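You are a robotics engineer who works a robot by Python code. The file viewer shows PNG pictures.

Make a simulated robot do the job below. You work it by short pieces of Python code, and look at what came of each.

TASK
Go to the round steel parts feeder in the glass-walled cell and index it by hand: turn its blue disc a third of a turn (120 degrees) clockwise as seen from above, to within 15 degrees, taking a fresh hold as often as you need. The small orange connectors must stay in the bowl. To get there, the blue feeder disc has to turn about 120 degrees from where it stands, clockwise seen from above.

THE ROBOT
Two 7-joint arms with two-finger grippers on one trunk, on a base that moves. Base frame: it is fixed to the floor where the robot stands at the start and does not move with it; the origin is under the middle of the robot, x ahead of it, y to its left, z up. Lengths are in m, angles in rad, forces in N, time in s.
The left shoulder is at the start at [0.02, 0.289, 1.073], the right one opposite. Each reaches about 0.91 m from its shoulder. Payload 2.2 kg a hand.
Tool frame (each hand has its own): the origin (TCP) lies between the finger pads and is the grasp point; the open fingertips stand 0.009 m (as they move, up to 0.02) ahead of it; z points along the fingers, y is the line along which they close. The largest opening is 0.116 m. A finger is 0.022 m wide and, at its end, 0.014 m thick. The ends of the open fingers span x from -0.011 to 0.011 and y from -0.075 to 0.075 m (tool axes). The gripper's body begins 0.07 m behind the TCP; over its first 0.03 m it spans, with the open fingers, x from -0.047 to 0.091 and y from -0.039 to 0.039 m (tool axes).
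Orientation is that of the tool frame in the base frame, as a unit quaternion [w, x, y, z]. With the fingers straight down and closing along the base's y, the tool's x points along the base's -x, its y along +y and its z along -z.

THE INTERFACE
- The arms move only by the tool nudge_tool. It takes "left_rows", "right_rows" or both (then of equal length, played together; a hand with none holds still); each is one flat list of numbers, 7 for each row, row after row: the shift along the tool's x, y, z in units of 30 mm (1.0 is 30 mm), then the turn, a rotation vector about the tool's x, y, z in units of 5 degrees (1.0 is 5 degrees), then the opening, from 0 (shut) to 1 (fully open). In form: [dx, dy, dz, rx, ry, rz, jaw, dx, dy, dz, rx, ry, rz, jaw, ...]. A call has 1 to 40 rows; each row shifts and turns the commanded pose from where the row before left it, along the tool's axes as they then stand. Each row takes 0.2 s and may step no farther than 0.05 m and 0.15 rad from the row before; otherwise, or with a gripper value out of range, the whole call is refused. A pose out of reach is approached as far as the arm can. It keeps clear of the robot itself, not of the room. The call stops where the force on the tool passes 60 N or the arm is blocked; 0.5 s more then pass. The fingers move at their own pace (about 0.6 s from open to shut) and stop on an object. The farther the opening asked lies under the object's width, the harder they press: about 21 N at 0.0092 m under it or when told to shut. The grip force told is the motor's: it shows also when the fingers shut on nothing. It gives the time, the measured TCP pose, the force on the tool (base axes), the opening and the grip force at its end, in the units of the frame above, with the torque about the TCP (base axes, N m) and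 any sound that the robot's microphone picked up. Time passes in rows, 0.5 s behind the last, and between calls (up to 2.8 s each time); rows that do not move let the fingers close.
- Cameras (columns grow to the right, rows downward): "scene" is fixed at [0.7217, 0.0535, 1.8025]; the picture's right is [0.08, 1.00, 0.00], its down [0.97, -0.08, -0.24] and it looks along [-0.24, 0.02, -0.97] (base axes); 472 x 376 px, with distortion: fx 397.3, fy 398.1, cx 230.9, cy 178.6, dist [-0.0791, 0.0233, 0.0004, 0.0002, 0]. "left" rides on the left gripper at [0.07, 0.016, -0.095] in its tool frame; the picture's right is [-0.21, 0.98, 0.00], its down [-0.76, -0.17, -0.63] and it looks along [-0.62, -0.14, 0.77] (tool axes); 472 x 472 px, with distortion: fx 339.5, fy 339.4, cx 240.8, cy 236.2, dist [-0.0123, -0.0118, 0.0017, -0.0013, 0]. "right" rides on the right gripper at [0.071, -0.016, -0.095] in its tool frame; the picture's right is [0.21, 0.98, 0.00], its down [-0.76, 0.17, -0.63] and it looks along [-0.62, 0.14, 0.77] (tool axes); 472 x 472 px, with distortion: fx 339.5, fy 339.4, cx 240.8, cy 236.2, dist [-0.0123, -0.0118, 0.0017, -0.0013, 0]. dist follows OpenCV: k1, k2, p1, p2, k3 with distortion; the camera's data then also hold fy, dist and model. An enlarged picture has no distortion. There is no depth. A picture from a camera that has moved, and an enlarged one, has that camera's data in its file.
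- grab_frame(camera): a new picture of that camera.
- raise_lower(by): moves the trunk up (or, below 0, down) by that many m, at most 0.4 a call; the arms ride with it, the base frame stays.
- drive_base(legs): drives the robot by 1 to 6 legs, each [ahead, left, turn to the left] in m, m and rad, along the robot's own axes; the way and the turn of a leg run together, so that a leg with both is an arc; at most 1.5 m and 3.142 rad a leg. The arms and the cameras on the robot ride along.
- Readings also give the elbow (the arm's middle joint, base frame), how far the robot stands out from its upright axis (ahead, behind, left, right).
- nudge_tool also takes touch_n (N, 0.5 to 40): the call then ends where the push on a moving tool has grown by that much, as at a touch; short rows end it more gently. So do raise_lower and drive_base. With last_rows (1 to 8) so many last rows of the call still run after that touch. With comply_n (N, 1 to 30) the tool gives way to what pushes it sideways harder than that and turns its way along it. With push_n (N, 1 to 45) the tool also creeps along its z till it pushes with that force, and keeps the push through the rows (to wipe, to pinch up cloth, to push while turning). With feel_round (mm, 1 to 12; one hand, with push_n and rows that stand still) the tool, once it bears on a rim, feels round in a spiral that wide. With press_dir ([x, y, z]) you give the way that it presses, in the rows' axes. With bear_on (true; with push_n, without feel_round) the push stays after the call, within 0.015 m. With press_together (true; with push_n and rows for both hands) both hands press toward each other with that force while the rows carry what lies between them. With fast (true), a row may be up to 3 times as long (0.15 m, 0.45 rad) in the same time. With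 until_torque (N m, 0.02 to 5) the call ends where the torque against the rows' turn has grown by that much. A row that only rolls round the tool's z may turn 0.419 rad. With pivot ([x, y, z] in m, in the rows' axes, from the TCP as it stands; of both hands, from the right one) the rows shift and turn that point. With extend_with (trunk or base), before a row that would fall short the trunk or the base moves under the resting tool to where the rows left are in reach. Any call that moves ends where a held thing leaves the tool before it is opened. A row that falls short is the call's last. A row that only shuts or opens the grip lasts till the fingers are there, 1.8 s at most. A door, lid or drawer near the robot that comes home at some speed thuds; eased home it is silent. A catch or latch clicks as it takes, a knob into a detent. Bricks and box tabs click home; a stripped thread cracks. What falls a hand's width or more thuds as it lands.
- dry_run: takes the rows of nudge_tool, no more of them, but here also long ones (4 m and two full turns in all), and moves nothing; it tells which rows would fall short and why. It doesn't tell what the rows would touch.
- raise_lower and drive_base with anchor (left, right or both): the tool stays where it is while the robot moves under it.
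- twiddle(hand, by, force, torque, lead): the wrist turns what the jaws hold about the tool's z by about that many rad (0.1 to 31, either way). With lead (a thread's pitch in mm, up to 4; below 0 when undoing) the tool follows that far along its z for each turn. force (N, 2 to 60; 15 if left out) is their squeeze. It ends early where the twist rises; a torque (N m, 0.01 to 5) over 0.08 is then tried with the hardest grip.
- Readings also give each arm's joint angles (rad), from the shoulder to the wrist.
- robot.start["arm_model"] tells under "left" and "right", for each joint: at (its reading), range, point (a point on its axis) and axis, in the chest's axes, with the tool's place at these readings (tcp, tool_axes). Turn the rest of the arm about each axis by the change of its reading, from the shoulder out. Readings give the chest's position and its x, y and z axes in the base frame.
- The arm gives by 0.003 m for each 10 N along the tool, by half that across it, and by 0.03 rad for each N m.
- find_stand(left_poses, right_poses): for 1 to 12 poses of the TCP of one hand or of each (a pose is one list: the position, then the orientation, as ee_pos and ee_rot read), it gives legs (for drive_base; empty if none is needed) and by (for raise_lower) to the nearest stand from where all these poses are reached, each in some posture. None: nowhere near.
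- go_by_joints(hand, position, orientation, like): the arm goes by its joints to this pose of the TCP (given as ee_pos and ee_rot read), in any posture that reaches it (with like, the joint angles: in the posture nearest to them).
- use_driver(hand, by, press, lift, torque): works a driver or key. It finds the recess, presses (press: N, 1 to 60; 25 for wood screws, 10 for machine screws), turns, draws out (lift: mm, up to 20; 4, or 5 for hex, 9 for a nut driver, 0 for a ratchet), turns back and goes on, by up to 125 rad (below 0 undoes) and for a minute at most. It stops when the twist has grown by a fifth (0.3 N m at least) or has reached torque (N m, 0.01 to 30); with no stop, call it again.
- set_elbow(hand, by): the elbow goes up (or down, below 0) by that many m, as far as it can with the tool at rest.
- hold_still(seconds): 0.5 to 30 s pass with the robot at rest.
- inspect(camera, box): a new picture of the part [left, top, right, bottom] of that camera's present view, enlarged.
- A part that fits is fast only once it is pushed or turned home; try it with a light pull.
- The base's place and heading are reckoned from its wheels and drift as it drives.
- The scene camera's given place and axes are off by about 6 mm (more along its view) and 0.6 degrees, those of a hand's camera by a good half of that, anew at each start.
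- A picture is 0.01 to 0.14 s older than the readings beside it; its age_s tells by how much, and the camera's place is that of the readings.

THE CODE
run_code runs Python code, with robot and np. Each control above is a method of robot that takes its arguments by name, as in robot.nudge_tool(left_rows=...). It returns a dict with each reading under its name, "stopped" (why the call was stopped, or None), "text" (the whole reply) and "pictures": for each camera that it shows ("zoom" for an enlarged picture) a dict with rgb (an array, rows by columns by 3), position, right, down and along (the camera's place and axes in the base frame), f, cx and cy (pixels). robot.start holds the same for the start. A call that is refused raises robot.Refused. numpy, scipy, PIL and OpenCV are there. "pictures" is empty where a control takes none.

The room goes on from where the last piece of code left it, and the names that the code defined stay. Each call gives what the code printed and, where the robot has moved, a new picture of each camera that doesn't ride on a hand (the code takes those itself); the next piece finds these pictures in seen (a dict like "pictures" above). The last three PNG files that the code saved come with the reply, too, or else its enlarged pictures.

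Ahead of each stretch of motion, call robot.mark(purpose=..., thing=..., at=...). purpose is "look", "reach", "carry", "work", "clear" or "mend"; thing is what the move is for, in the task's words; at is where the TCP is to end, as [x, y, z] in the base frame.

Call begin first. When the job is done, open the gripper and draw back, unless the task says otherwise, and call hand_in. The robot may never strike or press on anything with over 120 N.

Request:
begin()

```text
The code runs in /workdir/runs/start0.
time: 0.0
left_ee_pos: [0.5089, 0.2004, 1.2118]
left_ee_rot: [0.0, 0.0, 1.0, 0.001]
left_contact_force: [0.0, 0.2, -0.3]
left_ft_torque: [-0.01, -0.02, 0.01]
left_opening: 0.1145
left_grasp_force: 0.0
left_joint angles: [2.686, 0.204, 0.6, 1.258, -0.41, -1.592, 0.483]
left_elbow: [0.2004, 0.3448, 1.3864]
right_ee_pos: [0.3777, -0.1378, 1.1499]
right_ee_rot: [0.0, 0.0, 1.0, 0.0]
right_contact_force: [0.8, -0.2, -0.2]
right_ft_torque: [-0.01, -0.01, -0.03]
right_opening: 0.1144
right_grasp_force: 0.0
right_joint angles: [2.967, 0.183, 0.616, 1.824, -0.262, -1.288, 0.67]
right_elbow: [0.1065, -0.3356, 1.4257]
trunk travel left (down, up): [-0.217, 0.273]
robot x, y, heading: [-0.0005, 0.001, 0.003]
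stands out: [0.561, 0.274, 0.424, 0.407]
chest position: [0.0033, 0.0016, 1.073]
chest axes: [[1.0, 0.0, -0.0033], [0.0, 1.0, -0.0003], [0.0033, 0.0003, 1.0]]
at 0 s; pictures: scene
```

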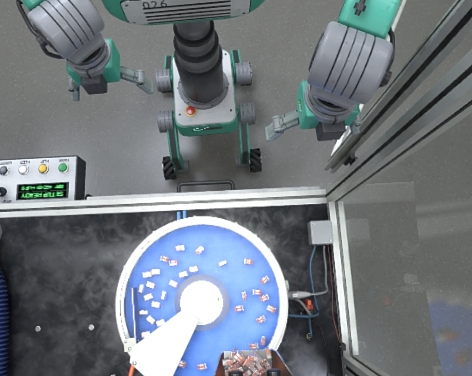

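```python
from PIL import Image
import json
print(robot.start.keys())
print(robot.start['text'])
print(robot.start['arm_model'])
def save(p,name,scale=1):
    im=Image.fromarray(np.asarray(p['rgb']).astype(np.uint8))
    if scale!=1: im=im.resize((int(im.width*scale),int(im.height*scale)),Image.LANCZOS)
    im.save(name)
S0=robot.start['pictures']['scene']
print({k:v for k,v in S0.items() if k!='rgb'})
save(S0,'s0.png',2.5)
L0=robot.grab_frame(camera='left')['pictures']['left']; save(L0,'l0.png',2)
R0=robot.grab_frame(camera='right')['pictures']['right']; save(R0,'r0.png',2)
print({k:v for k,v in L0.items() if k!='rgb'})
print({k:v for k,v in R0.items() if k!='rgb'})
```

```text
dict_keys(['stopped', 'text', 'time', 'left_ee_pos', 'left_ee_rot', 'left_contact_force', 'left_ft_torque', 'left_opening', 'left_grasp_force', 'left_joint angles', 'left_elbow', 'right_ee_pos', 'right_ee_rot', 'right_contact_force', 'right_ft_torque', 'right_opening', 'right_grasp_force', 'right_joint angles', 'right_elbow', 'trunk travel left (down, up)', 'robot x, y, heading', 'stands out', 'chest position', 'chest axes', 'pictures', 'arm_model'])
time: 0.0
left_ee_pos: [0.5089, 0.2004, 1.2118]
left_ee_rot: [0.0, 0.0, 1.0, 0.001]
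left_contact_force: [0.0, 0.2, -0.3]
left_ft_torque: [-0.01, -0.02, 0.01]
left_opening: 0.1145
left_grasp_force: 0.0
left_joint angles: [2.686, 0.204, 0.6, 1.258, -0.41, -1.592, 0.483]
left_elbow: [0.2004, 0.3448, 1.3864]
right_ee_pos: [0.3777, -0.1378, 1.1499]
right_ee_rot: [0.0, 0.0, 1.0, 0.0]
right_contact_force: [0.8, -0.2, -0.2]
right_ft_torque: [-0.01, -0.01, -0.03]
right_opening: 0.1144
right_grasp_force: 0.0
right_joint angles: [2.967, 0.183, 0.616, 1.824, -0.262, -1.288, 0.67]
right_elbow: [0.1065, -0.3356, 1.4257]
trunk travel left (down, up): [-0.217, 0.273]
robot x, y, heading: [-0.0005, 0.001, 0.003]
stands out: [0.561, 0.274, 0.424, 0.407]
chest position: [0.0033, 0.0016, 1.073]
chest axes: [[1.0, 0.0, -0.0033], [0.0, 1.0, -0.0003], [0.0033, 0.0003, 1.0]]
{'left': {'at': [2.68659, 0.20333, 0.59987, 1.25803, -0.4105, -1.59157, 0.48276], 'range': [[-1.15192, 2.96706], [-0.40143, 2.56563], [-2.56563, 2.56563], [0.03491, 2.51327], [-2.86234, 2.86234], [-2.00713, 2.00713], [-3.00197, 3.00197]], 'point': [[0.0165, 0.2153, 0.0011], [0.0165, 0.2883, 0.0012], [0.0632, 0.3103, 0.0974], [0.1969, 0.3444, 0.3139], [0.2972, 0.3059, 0.3453], [0.4995, 0.1999, 0.3512], [0.4998, 0.1999, 0.2962]], 'axis': [[0.0, -1.0, -0.0003], [-0.8997, -0.0001, 0.4366], [-0.4276, -0.2017, -0.8812], [0.4351, 0.8085, -0.3962], [-0.8855, 0.4639, -0.0258], [-0.464, -0.8858, -0.003], [-0.0058, -0.0003, 1.0]], 'slides': [False, False, False, False, False, False, False], 'tcp': [0.5007, 0.2, 0.1436], 'tool_axes': [[-1.0, -0.0002, -0.0058], [-0.0002, 1.0, 0.0003], [0.0058, 0.0003, -1.0]]}, 'right': {'at': [2.96723, 0.18378, 0.6168, 1.82317, -0.26162, -1.28718, 0.67021], 'range': [[-1.15192, 2.96706], [-0.40143, 2.56563], [-2.56563, 2.56563], [0.03491, 2.51327], [-2.86234, 2.86234], [-2.00713, 2.00713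], [-3.00197, 3.00197]], 'point': [[0.0165, -0.2159, 0.001], [0.0165, -0.2889, 0.001], [0.0348, -0.3089, 0.1068], [0.1031, -0.3377, 0.3526], [0.1957, -0.2747, 0.352], [0.3679, -0.1384, 0.2891], [0.3682, -0.1384, 0.2341]], 'axis': [[0.0, -1.0, -0.0003], [0.9854, 0.0, -0.1703], [0.1674, -0.1831, 0.9687], [-0.5446, 0.8019, 0.2457], [0.754, 0.5964, -0.2754], [0.6211, -0.7837, 0.0031], [0.0055, 0.0004, -1.0]], 'slides': [False, False, False, False, False, False, False], 'tcp': [0.3691, -0.1384, 0.0815], 'tool_axes': [[-1.0, 0.0001, -0.0055], [0.0001, 1.0, 0.0004], [0.0055, 0.0004, -1.0]]}}
{'position': array([0.7217, 0.0535, 1.8025]), 'right': array([0.0834, 0.9965, 0.    ]), 'down': array([ 0.9672, -0.081 , -0.2406]), 'along': array([-0.2398,  0.0201, -0.9706]), 'f': 397.3, 'cx': 230.9, 'cy': 178.6, 'fy': 398.1, 'dist': array([-0.0791,  0.0233,  0.0004,  0.0002,  0.    ]), 'model': 'radial', 'age_s': 0.034}
{'position': array([0.4368, 0.2163, 1.3065]), 'right': array([2.148e-01, 9.766e-01, 7.000e-04]), 'down': array([ 0.7575, -0.167 ,  0.6311]), 'along': array([ 0.6165, -0.1351, -0.7756]), 'f': 339.5, 'cx': 240.8, 'cy': 236.2, 'fy': 339.4, 'dist': array([-0.0123, -0.0118,  0.0017, -0.0013,  0.    ]), 'model': 'radial', 'age_s': 0.018}
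{'position': array([ 0.3073, -0.1533,  1.2457]), 'right': array([-2.137e-01,  9.769e-01, -2.000e-04]), 'down': array([0.7569, 0.1657, 0.6322]), 'along': array([ 0.6177,  0.135 , -0.7748]), 'f': 339.5, 'cx': 240.8, 'cy': 236.2, 'fy': 339.4, 'dist': array([-0.0123, -0.0118,  0.0017, -0.0013,  0.    ]), 'model': 'radial', 'age_s': 0.048}
at 0 s; pictures: s0.png, l0.png, r0.png
```

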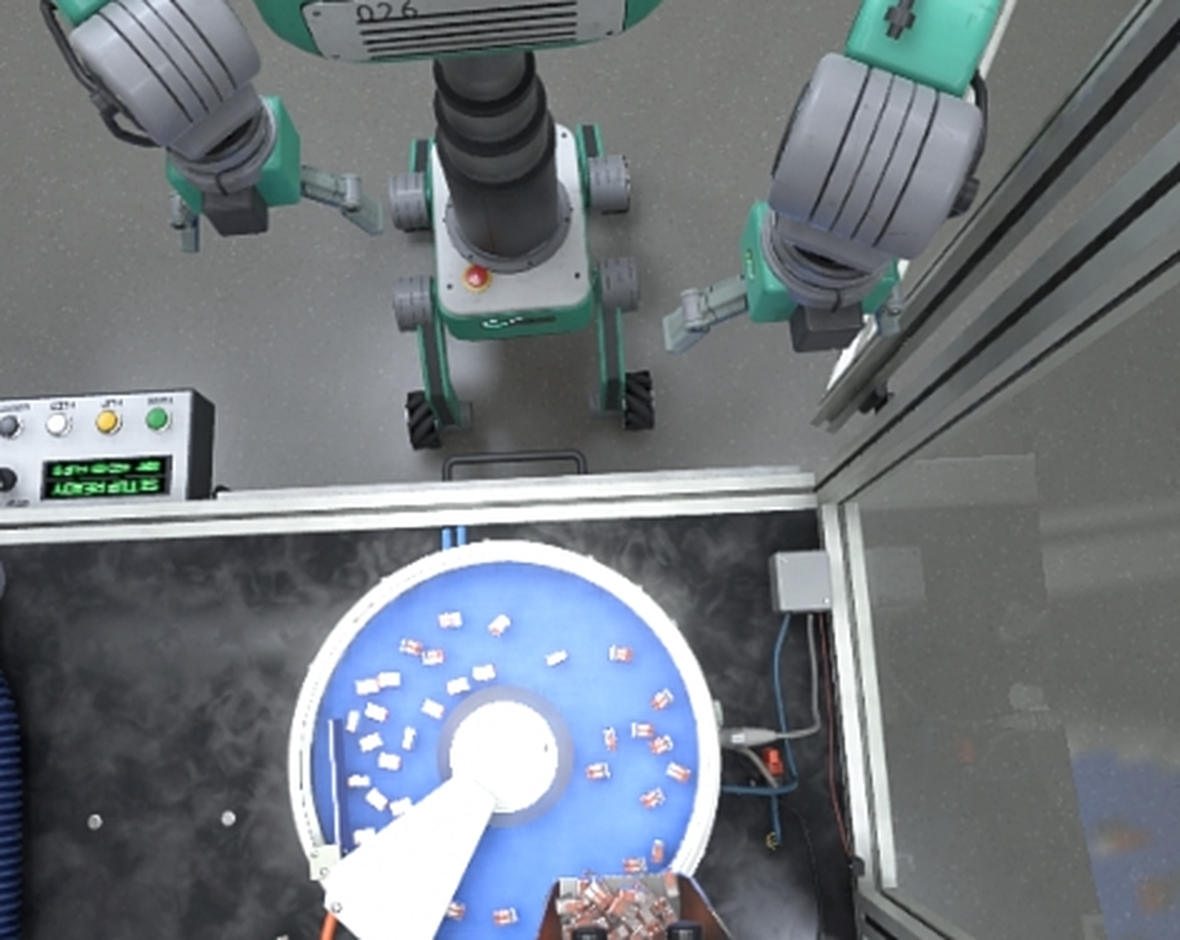

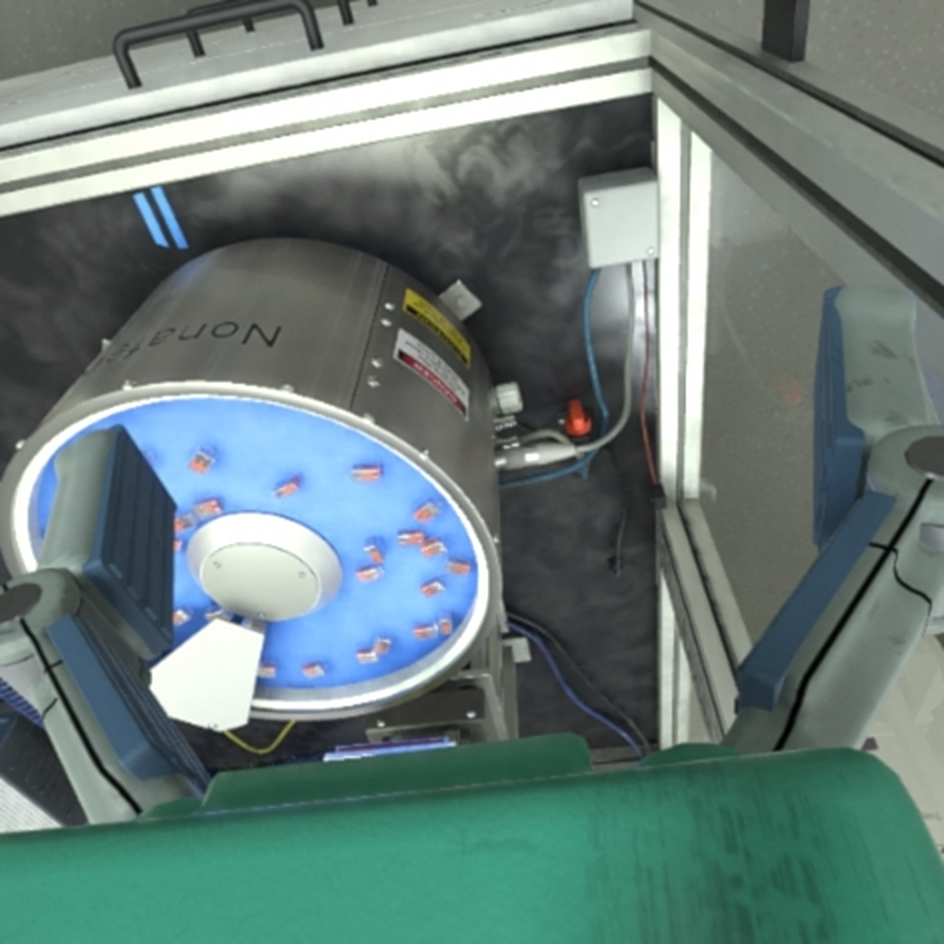

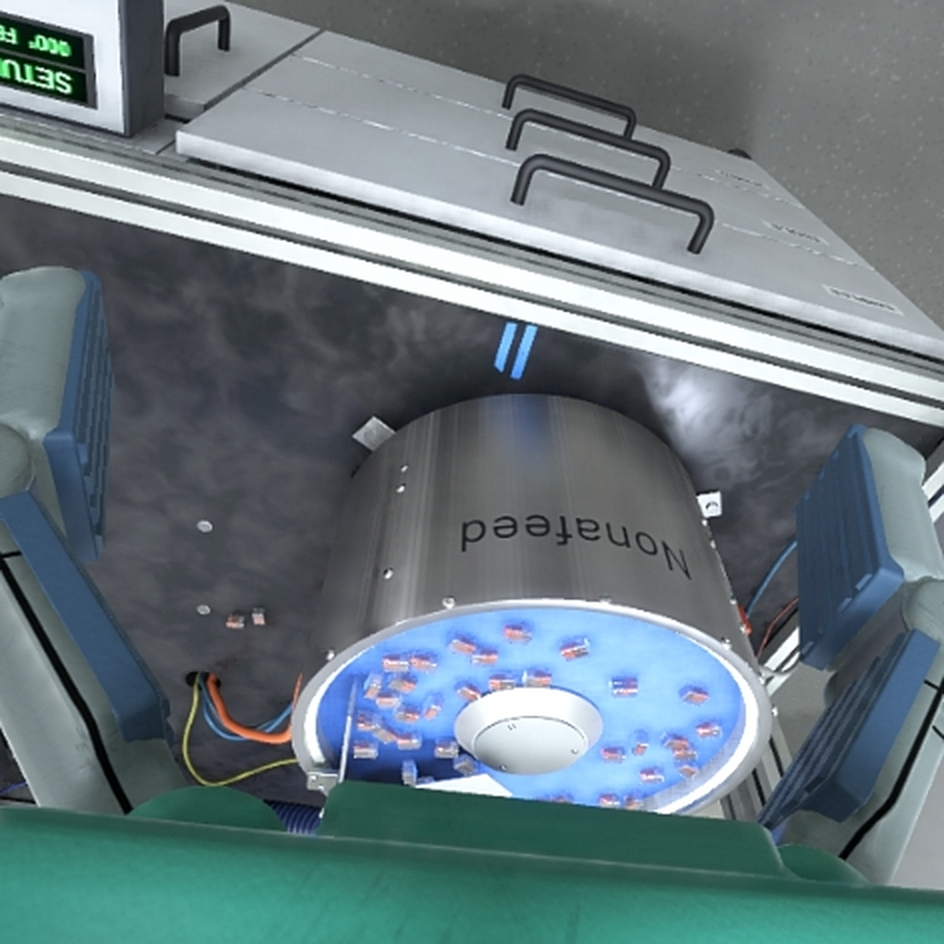

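```python
def meta(p): return {k:(np.round(v,4).tolist() if isinstance(v,np.ndarray) else v) for k,v in p.items() if k!='rgb'}
ZS=robot.inspect(camera='scene',box=[110,196,300,376])['pictures']['zoom']; print(ZS['rgb'].shape,meta(ZS)); save(ZS,'zs.png',2)
ZL=robot.inspect(camera='left',box=[0,150,260,410])['pictures']['zoom']; print(ZL['rgb'].shape,meta(ZL)); save(ZL,'zl.png',2)
ZR=robot.inspect(camera='right',box=[140,230,400,440])['pictures']['zoom']; print(ZR['rgb'].shape,meta(ZR)); save(ZR,'zr.png',2)
```

```text
(376, 472, 3) {'position': [0.7217, 0.0535, 1.8025], 'right': [0.0834, 0.9965, 0.0], 'down': [0.9672, -0.081, -0.2406], 'along': [-0.2398, 0.0201, -0.9706], 'f': 809.7, 'cx': 290.4, 'cy': -35.5, 'age_s': 0.034}
(472, 472, 3) {'position': [0.4368, 0.2163, 1.3065], 'right': [0.2148, 0.9766, 0.0007], 'down': [0.7575, -0.167, 0.6311], 'along': [0.6165, -0.1351, -0.7756], 'f': 608.8, 'cx': 437.0, 'cy': 156.7, 'age_s': 0.018}
(472, 472, 3) {'position': [0.3073, -0.1533, 1.2457], 'right': [-0.2137, 0.9769, -0.0002], 'down': [0.7569, 0.1657, 0.6322], 'along': [0.6177, 0.135, -0.7748], 'f': 610.9, 'cx': 181.9, 'cy': 56.5, 'age_s': 0.048}
at 0 s; pictures: zs.png, zl.png, zr.png
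```

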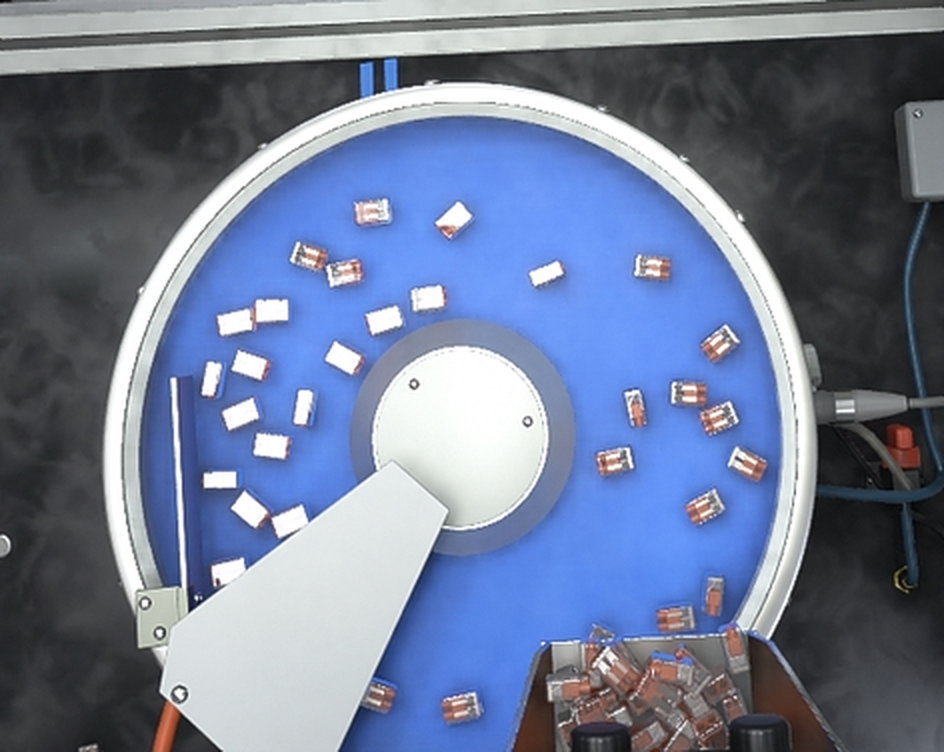

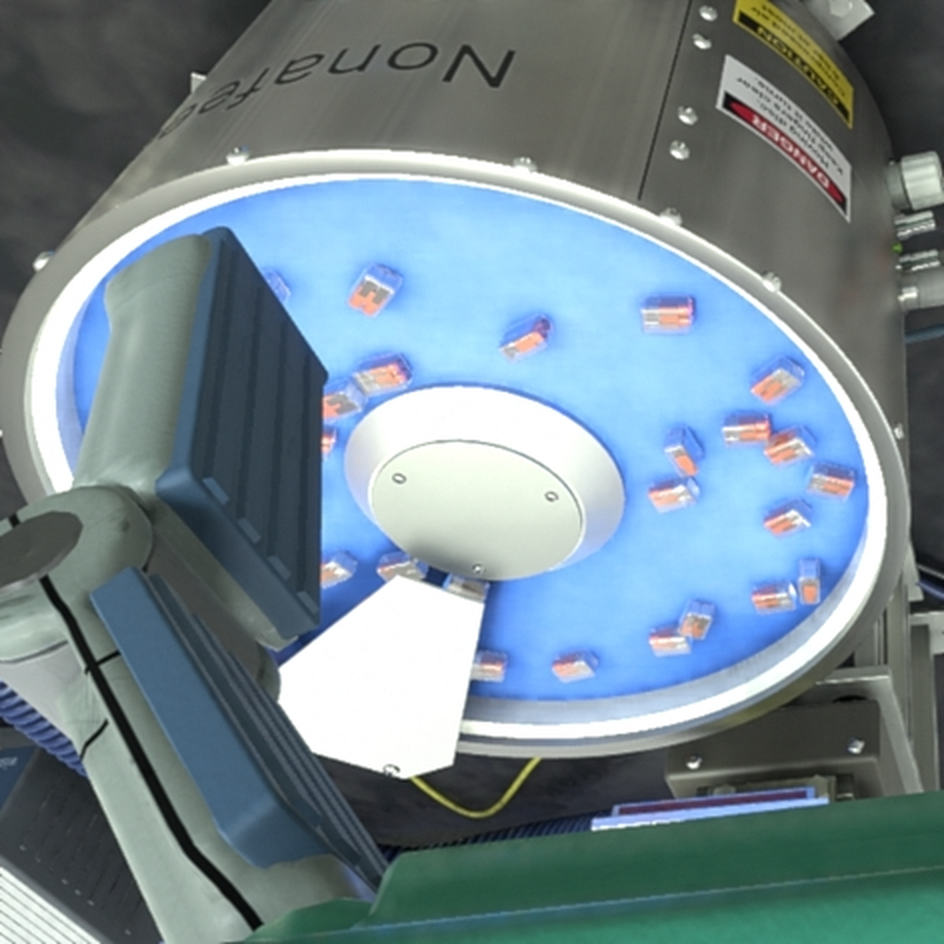

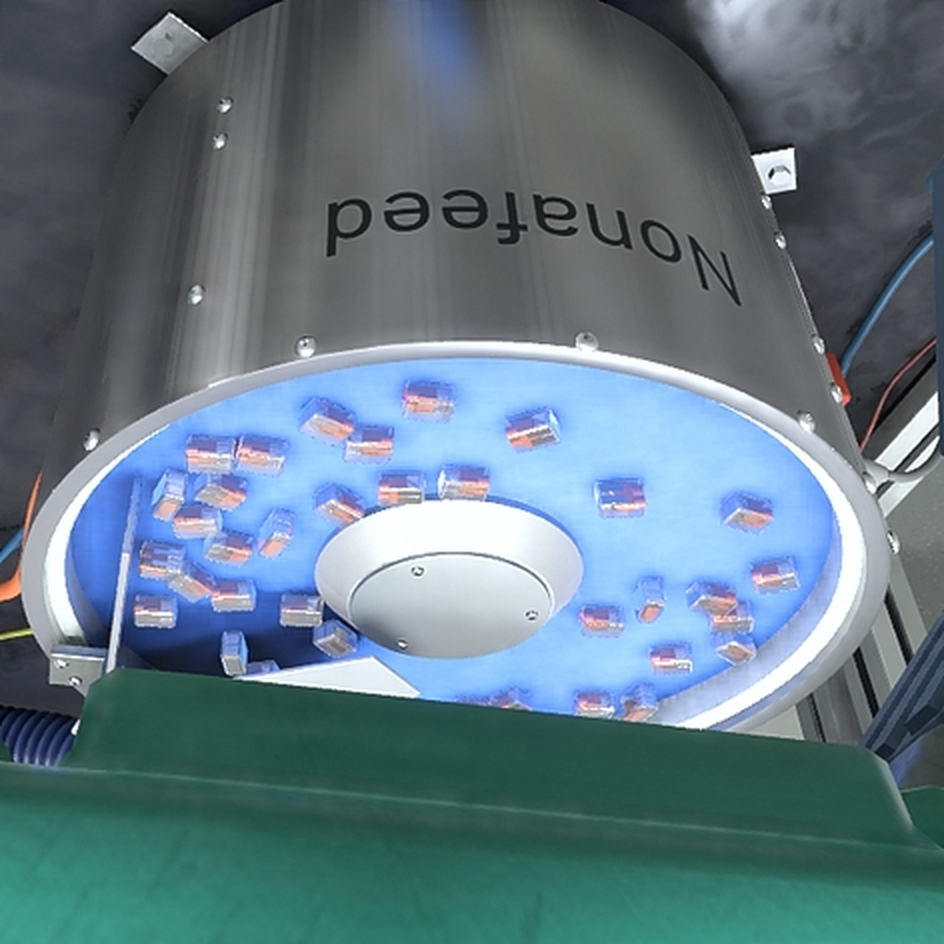

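```python
import cv2
def ray(p,u,v,s=1):
    u=(u+0.5)/s-0.5; v=(v+0.5)/s-0.5
    if 'dist' in p and p.get('dist') is not None:
        K=np.array([[p['f'],0,p['cx']],[0,p.get('fy',p['f']),p['cy']],[0,0,1]])
        x,y=cv2.undistortPoints(np.array([[[u,v]]],float),K,np.array(p['dist']))[0,0]
    else:
        x=(u-p['cx'])/p['f']; y=(v-p['cy'])/p['f']
    d=np.array(p['along'])+x*np.array(p['right'])+y*np.array(p['down'])
    return np.array(p['position']),d/np.linalg.norm(d)
def tri(rays):
    A=np.zeros((3,3));b=np.zeros(3)
    for o,d in rays:
        M=np.eye(3)-np.outer(d,d);A+=M;b+=M@o
    X=np.linalg.solve(A,b)
    return X,[round(float(np.linalg.norm(np.cross(X-o,d))),4) for o,d in rays]
def onz(p,u,v,z,s=1):
    o,d=ray(p,u,v,s); return o+d*(z-o[2])/d[2]
def proj(p,X,s=1):
    X=np.atleast_2d(X)-np.array(p['position'])
    c=np.stack([X@p['right'],X@p['down'],X@p['along']],1)
    K=np.array([[p['f'],0,p['cx']],[0,p.get('fy',p['f']),p['cy']],[0,0,1]])
    D=np.array(p['dist']) if p.get('dist') is not None else np.zeros(5)
    uv=cv2.projectPoints(c,np.zeros(3),np.zeros(3),K,D)[0][:,0]
    return (uv+0.5)*s-0.5
pts={'A':((414,384),(399,478),(417,570)),'B':((527,421),(552,496),(532,615)),'C':(None,(478,568),(402,644)),
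'c1':((652,267),(667,316),(747,513)),'c2':((547,273),(526,339),(620,499)),'c3':((454,219),(374,293),(533,430)),'c4':((615,461),(672,495),(602,620)),
'p1':((393,460),(398,575),(373,657)),'p2':((447,511),(484,602),(419,692)),'pscrew':((180,693),(392,770),None),
'rs1':((432,83),(237,155),(587,342)),'rs2':((602,109),(524,164),(806,421)),'rs0':((264,146),(42,261),(305,346))}
for k,v in pts.items():
    r=[ray(p,*uv,2) for p,uv in zip((ZS,ZL,ZR),v) if uv]
    X,e=tri(r); print(k,X.round(4),e, tri(r[-2:])[0].round(4))
```

```text
A [ 0.7383 -0.0348  0.9828] [0.0051, 0.0041, 0.0033] [ 0.7358 -0.0373  0.9842]
B [0.7604 0.0193 0.9834] [0.0047, 0.0042, 0.0031] [0.7574 0.0168 0.985 ]
C [ 0.7923 -0.0298  0.9848] [0.0026, 0.0026] [ 0.7923 -0.0298  0.9848]
c1 [0.6923 0.0876 0.9701] [0.0042, 0.0038, 0.0019] [0.6896 0.085  0.9719]
c2 [0.6909 0.0345 0.9716] [0.0044, 0.0038, 0.0027] [0.6886 0.0321 0.9731]
c3 [ 0.66   -0.0103  0.9695] [0.0042, 0.0032, 0.0022] [ 0.6582 -0.0125  0.9707]
c4 [0.7834 0.0597 0.9696] [0.0052, 0.0044, 0.0025] [0.7797 0.0568 0.9716]
p1 [ 0.7715 -0.0451  1.0025] [0.0055, 0.0043, 0.0038] [ 0.7687 -0.0477  1.0039]
p2 [ 0.7963 -0.0204  1.0018] [0.0048, 0.0047, 0.0038] [ 0.7929 -0.0227  1.0035]
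pscrew [ 0.8746 -0.1223  1.0119] [0.0201, 0.0201] [ 0.8746 -0.1223  1.0119]
rs1 [ 0.5915 -0.0155  0.985 ] [0.0041, 0.0037, 0.002] [ 0.5892 -0.0176  0.9868]
rs2 [0.6126 0.0699 0.9868] [0.0034, 0.0035, 0.0017] [0.6104 0.0679 0.9885]
rs0 [ 0.616  -0.103   0.9821] [0.0047, 0.0034, 0.0029] [ 0.6141 -0.1052  0.9836]
at 0 s; pictures: none, as the robot has not moved
```

```python
Z1=robot.inspect(camera='scene',box=[250,0,472,240])['pictures']['zoom']; save(Z1,'z1.png',2.5)
Z2=robot.inspect(camera='scene',box=[0,100,280,260])['pictures']['zoom']; save(Z2,'z2.png',2.5)
Z3=robot.inspect(camera='left',box=[250,0,472,222])['pictures']['zoom']; save(Z3,'z3.png',2)
```

```text
at 0 s; pictures: z1.png, z2.png, z3.png
```

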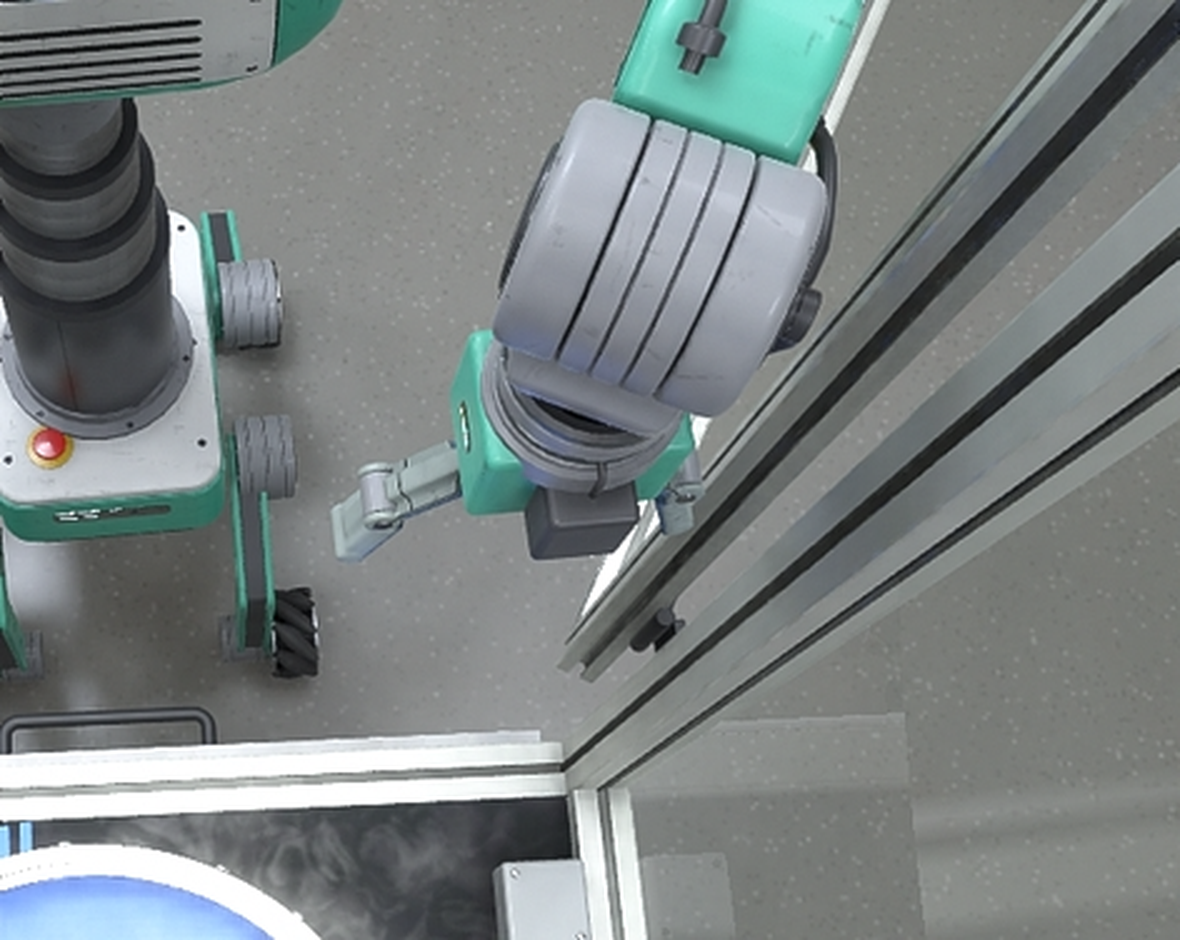

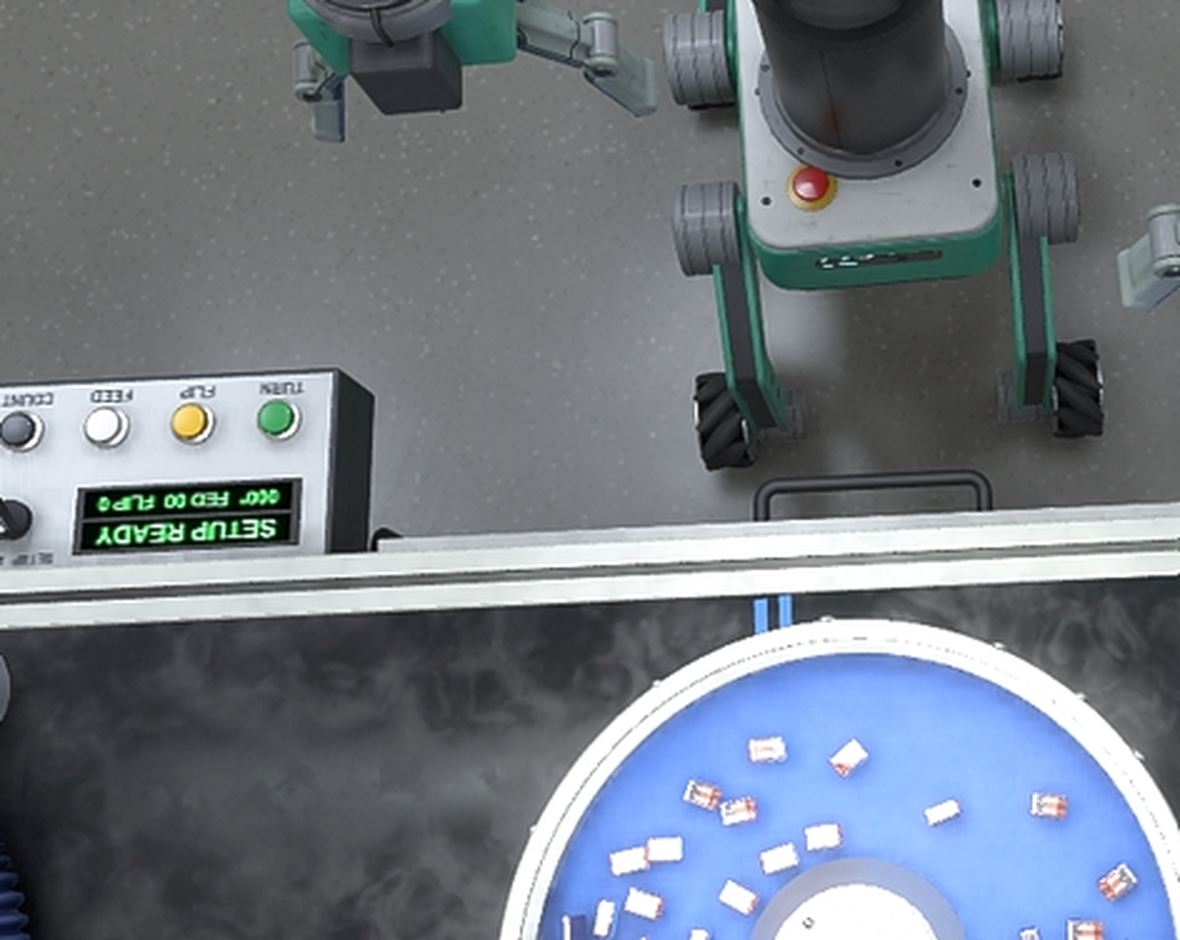

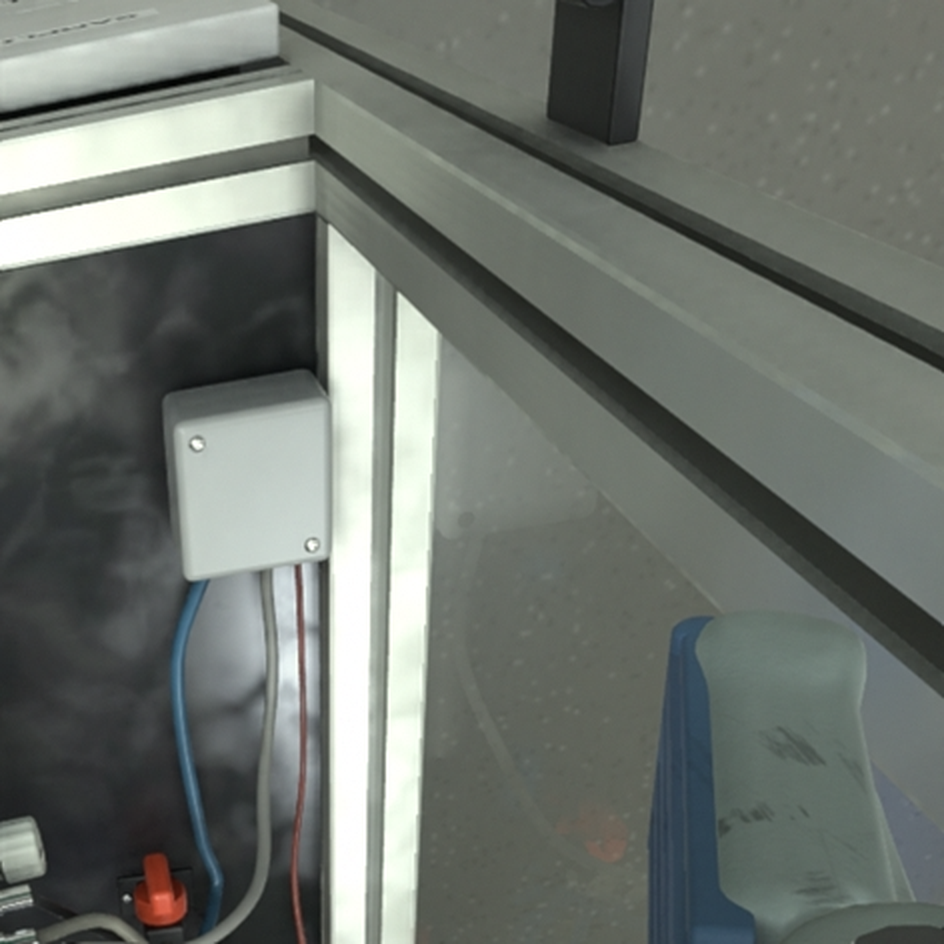

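```python
def T(*a):
    X,e=tri([ray(p,u,v,s) for p,u,v,s in a]); return X.round(4),e
print('post foot front',T((Z1,562,742,2.5),(Z3,314,80,2)))
print('post foot back',T((Z1,567,795,2.5),(Z3,316,211,2)))
print('box screw',T((Z1,514,873,2.5),(Z3,197,443,2)))
print('handle L',T((Z2,980,476,2.5),(R0,708,208,2),(L0,305,3,2)))
print('handle R',T((Z2,765,487,2.5),(R0,528,160,2),(L0,121,38,2)))
print('handle R foot',T((Z2,762,520,2.5),(R0,518,200,2),(L0,134,86,2)))
print('panel disp corner',T((Z2,299,545,2.5),(R0,95,108,2)))
print('panel disp corner',T((Z2,302,479,2.5),(R0,93,35,2)))
print('tape',T((Z2,761,601,2.5),(R0,511,324,2),(L0,139,194,2)))
for z in (0.75,0.8):
    print(z,'door hinge bottom',onz(Z1,580,620,z,2.5).round(3),'door far',onz(Z1,870,0,z,2.5).round(3), 'rail',onz(Z2,0,565,z,2.5).round(3),onz(Z2,1180,515,z,2.5).round(3),'panel',onz(Z2,337,370,z,2.5).round(3), 'side',onz(S0,865,860,z,2.5).round(3))
print('wheel',onz(Z2,1080,435,0.06,2.5).round(3),onz(Z2,728,468,0.06,2.5).round(3))
for z in (1.03,1.06,1.1):
    print('hopper',z,onz(ZS,543,642,z,2).round(3),onz(ZS,770,635,z,2).round(3), onz(ZL,595,828,z,2).round(3), onz(ZL,828,800,z,2).round(3))
Z4=robot.inspect(camera='left',box=[130,290,290,400])['pictures']['zoom']; save(Z4,'z4.png',2)
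Z5=robot.inspect(camera='scene',box=[200,310,310,376])['pictures']['zoom']; save(Z5,'z5.png',2)
Z6=robot.inspect(camera='right',box=[215,320,315,410])['pictures']['zoom']; save(Z6,'z6.png',2)
```

```text
post foot front (array([0.5146, 0.3206, 0.7676]), [0.0045, 0.0045])
post foot back (array([0.5525, 0.3189, 0.7675]), [0.0043, 0.0043])
box screw (array([0.6078, 0.2667, 0.806 ]), [0.004, 0.004])
handle L (array([0.4497, 0.0741, 0.6649]), [0.0042, 0.0022, 0.0032])
handle R (array([ 0.4429, -0.0814,  0.6631]), [0.0054, 0.0043, 0.003])
handle R foot (array([ 0.4725, -0.0828,  0.6777]), [0.0055, 0.0043, 0.0016])
panel disp corner (array([ 0.4662, -0.3982,  0.7029]), [0.006, 0.006])
panel disp corner (array([ 0.4192, -0.3965,  0.7007]), [0.0048, 0.0048])
tape (array([ 0.5407, -0.0764,  0.7614]), [0.0053, 0.0028, 0.0037])
0.75 door hinge bottom [0.422 0.356 0.75 ] door far [-0.082  0.668  0.75 ] rail [ 0.475 -0.567  0.75 ] [0.506 0.205 0.75 ] panel [ 0.36  -0.349  0.75 ] side [0.912 0.328 0.75 ]
0.8 door hinge bottom [0.437 0.341 0.8  ] door far [-0.044  0.638  0.8  ] rail [ 0.487 -0.538  0.8  ] [0.517 0.198 0.8  ] panel [ 0.377 -0.33   0.8  ] side [0.903 0.315 0.8  ]
wheel [0.266 0.205 0.06 ] [ 0.271 -0.184  0.06 ]
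hopper 1.03 [0.854 0.025 1.03 ] [0.859 0.126 1.03 ] [ 0.918 -0.017  1.03 ] [0.918 0.09  1.03 ]
hopper 1.06 [0.848 0.027 1.06 ] [0.854 0.123 1.06 ] [0.866 0.008 1.06 ] [0.865 0.104 1.06 ]
hopper 1.1 [0.842 0.028 1.1  ] [0.847 0.119 1.1  ] [0.796 0.042 1.1  ] [0.796 0.122 1.1  ]
at 0 s; pictures: z4.png, z5.png, z6.png
```

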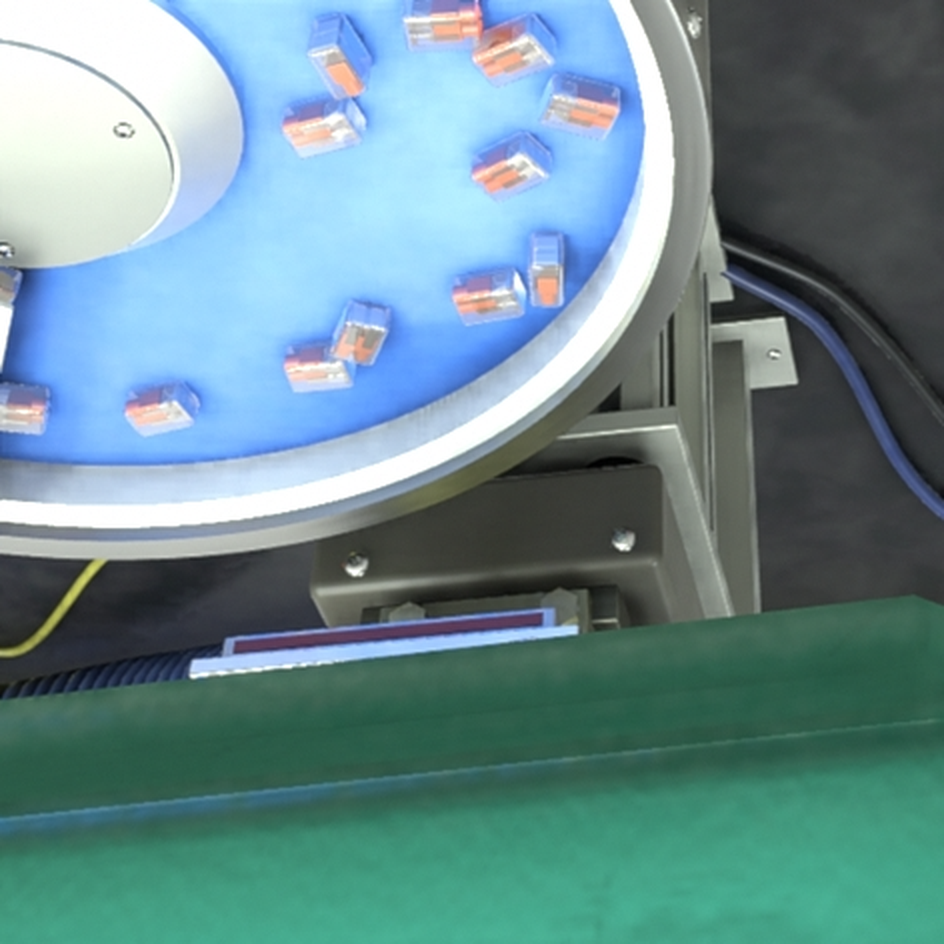

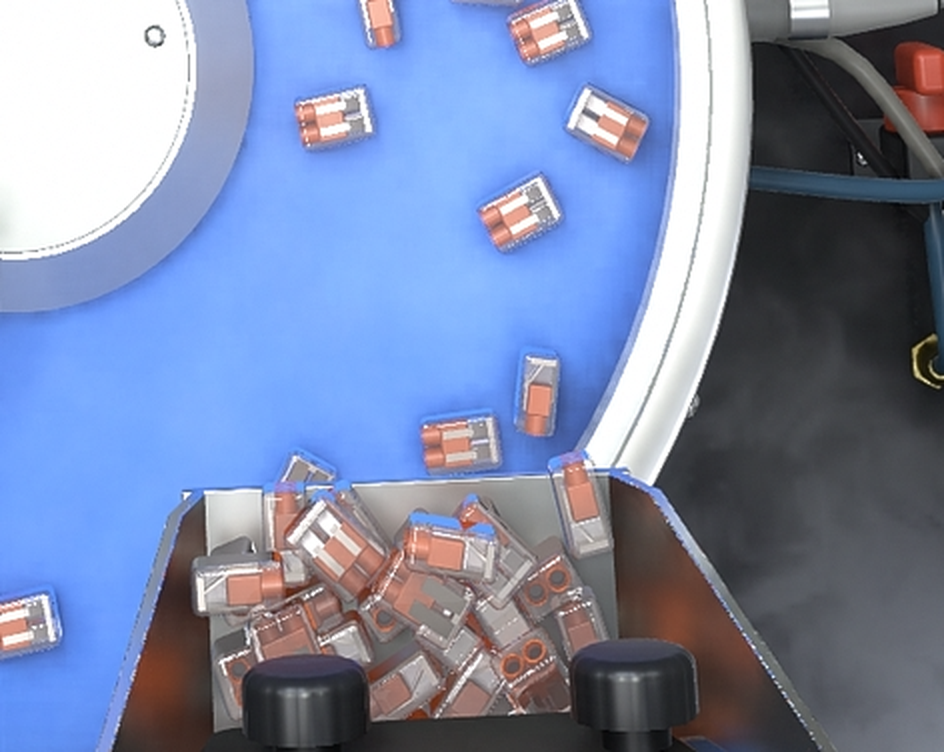

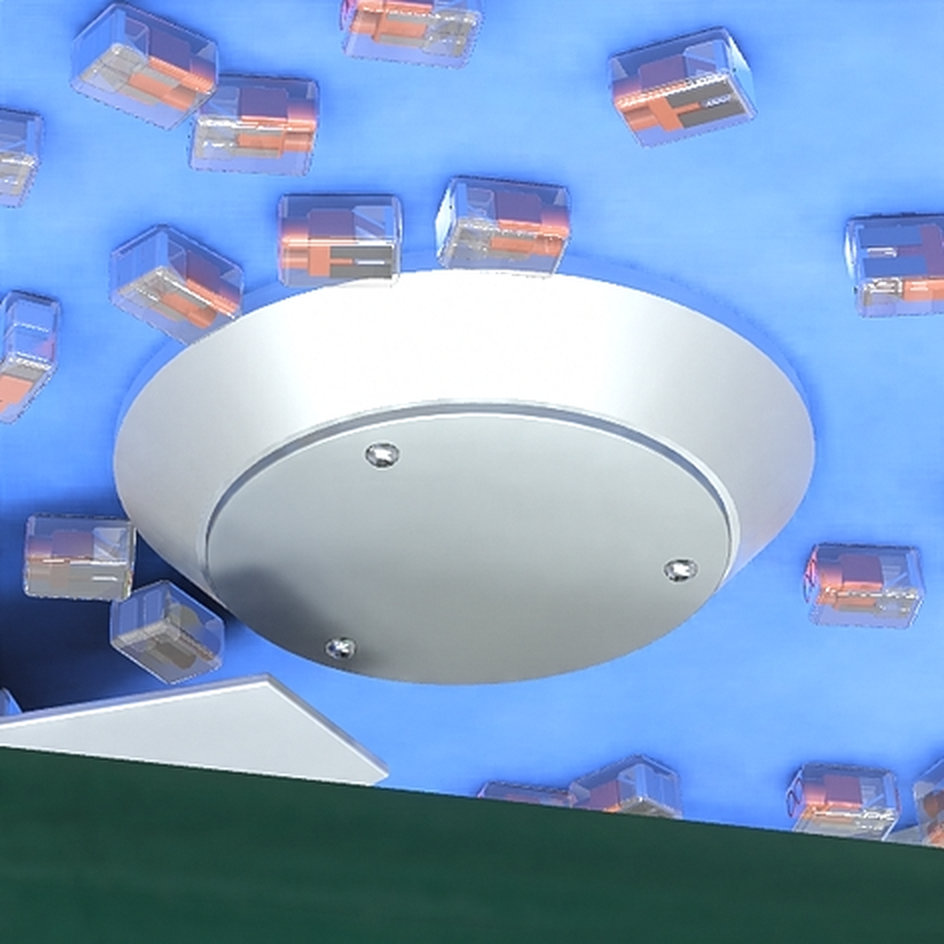

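```python
from scipy.optimize import least_squares
from scipy.spatial.transform import Rotation as Rot
def adj(p,d):
    q=dict(p); R=Rot.from_rotvec(d[3:]).as_matrix()
    q['position']=np.array(p['position'])+d[:3]
    for k in('right','down','along'): q[k]=R@np.array(p[k])
    return q
obs=[]
for k,v in pts.items():
    if k=='pscrew':continue
    obs.append([(i,p,*uv,2) for i,(p,uv) in enumerate(zip((ZS,ZL,ZR),v)) if uv])
obs+= [[(0,Z1,562,742,2.5),(1,Z3,314,80,2)],[(0,Z1,567,795,2.5),(1,Z3,316,211,2)],[(0,Z1,514,873,2.5),(1,Z3,197,443,2)],
[(0,Z2,299,545,2.5),(2,R0,95,108,2)],[(0,Z2,302,479,2.5),(2,R0,93,35,2)],[(0,Z2,761,601,2.5),(2,R0,511,324,2),(1,L0,139,194,2)]]
def res(x):
    d=x.reshape(3,6); r=[]
    for ob in obs:
        rs=[ray(adj(p,d[i]),u,v,s) for i,p,u,v,s in ob]
        X,_=tri(rs)
        for o,dd in rs: r+=list(np.cross(X-o,dd)/0.001)
    sig=np.array([[.004,.004,.007,.007,.007,.007],[.002]*3+[.004]*3,[.002]*3+[.004]*3])
    return np.r_[r,(d/sig).ravel()]
sol=least_squares(res,np.zeros(18),x_scale=0.01); D=sol.x.reshape(3,6); print(D.round(4),sol.cost)
P={}
for k,ob in zip([k for k in pts if k!='pscrew'],obs):
    X,e=tri([ray(adj(p,D[i]),u,v,s) for i,p,u,v,s in ob]); P[k]=X; print(k,X.round(4),e)
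C=(P['A']+P['B']+P['C'])/3; print('centre',C)
def topview(p,z,C,half=0.19,n=950):
    g=(np.arange(n)+0.5)/n*2*half-half
    Y,X=np.meshgrid(g,g)
    W=np.stack([C[0]+X.ravel(),C[1]+Y.ravel(),np.full(n*n,z)],1)
    uv=proj(p,W).reshape(n,n,2).astype(np.float32)
    return cv2.remap(np.ascontiguousarray(p['rgb']).astype(np.uint8),uv[...,0],uv[...,1],cv2.INTER_CUBIC)
def polar(im,half=0.19,rs=(0.056,0.08,0.1,0.12,0.14,0.16)):
    n=im.shape[0];k=n/2/half
    for r in rs: cv2.circle(im,(n//2,n//2),int(r*k),(255,255,0),1)
    for a in range(0,360,15):
        e=(int(n/2+0.18*k*np.sin(np.radians(a))),int(n/2+0.18*k*np.cos(np.radians(a))))
        cv2.line(im,(n//2,n//2),e,(0,255,0),1); cv2.putText(im,str(a),e,0,0.5,(255,0,0),2)
    return im
Image.fromarray(polar(topview(adj(ZS,D[0]),0.968,C))).save('t0.png')
Image.fromarray(polar(topview(adj(ZL,D[1]),0.968,C))).save('t1.png')
```

```text
[[-0.0017 -0.0013  0.0012 -0.0072  0.0017 -0.0045]
 [-0.0003  0.0003  0.0017 -0.0009 -0.0015  0.0005]
 [ 0.0007  0.0001 -0.0018  0.0001  0.003   0.0005]] 5.593773594475125
A [ 0.7365 -0.0376  0.9832] [0.0003, 0.0001, 0.0002]
B [0.7585 0.0164 0.9836] [0.0001, 0.0002, 0.0002]
C [ 0.7933 -0.0302  0.9835] [0.0002, 0.0002]
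c1 [0.6906 0.0846 0.9702] [0.0002, 0.0003, 0.0003]
c2 [0.6891 0.0315 0.9719] [0.0002, 0.0002, 0.0002]
c3 [ 0.6581 -0.0133  0.97  ] [0.0003, 0.0007, 0.0005]
c4 [0.7816 0.0568 0.9697] [0.0004, 0.0006, 0.0005]
p1 [ 0.7696 -0.0479  1.0028] [0.0006, 0.0003, 0.0005]
p2 [ 0.7945 -0.0233  1.002 ] [0.0003, 0.0009, 0.0007]
rs1 [ 0.5896 -0.0185  0.9857] [0.0003, 0.0002, 0.0003]
rs2 [0.611  0.0669 0.987 ] [0.0006, 0.0004, 0.0003]
rs0 [ 0.614  -0.1058  0.9832] [0.0001, 0.0002, 0.0001]
centre [ 0.76277183 -0.01717226  0.98343177]
at 0 s; pictures: t0.png, t1.png
```

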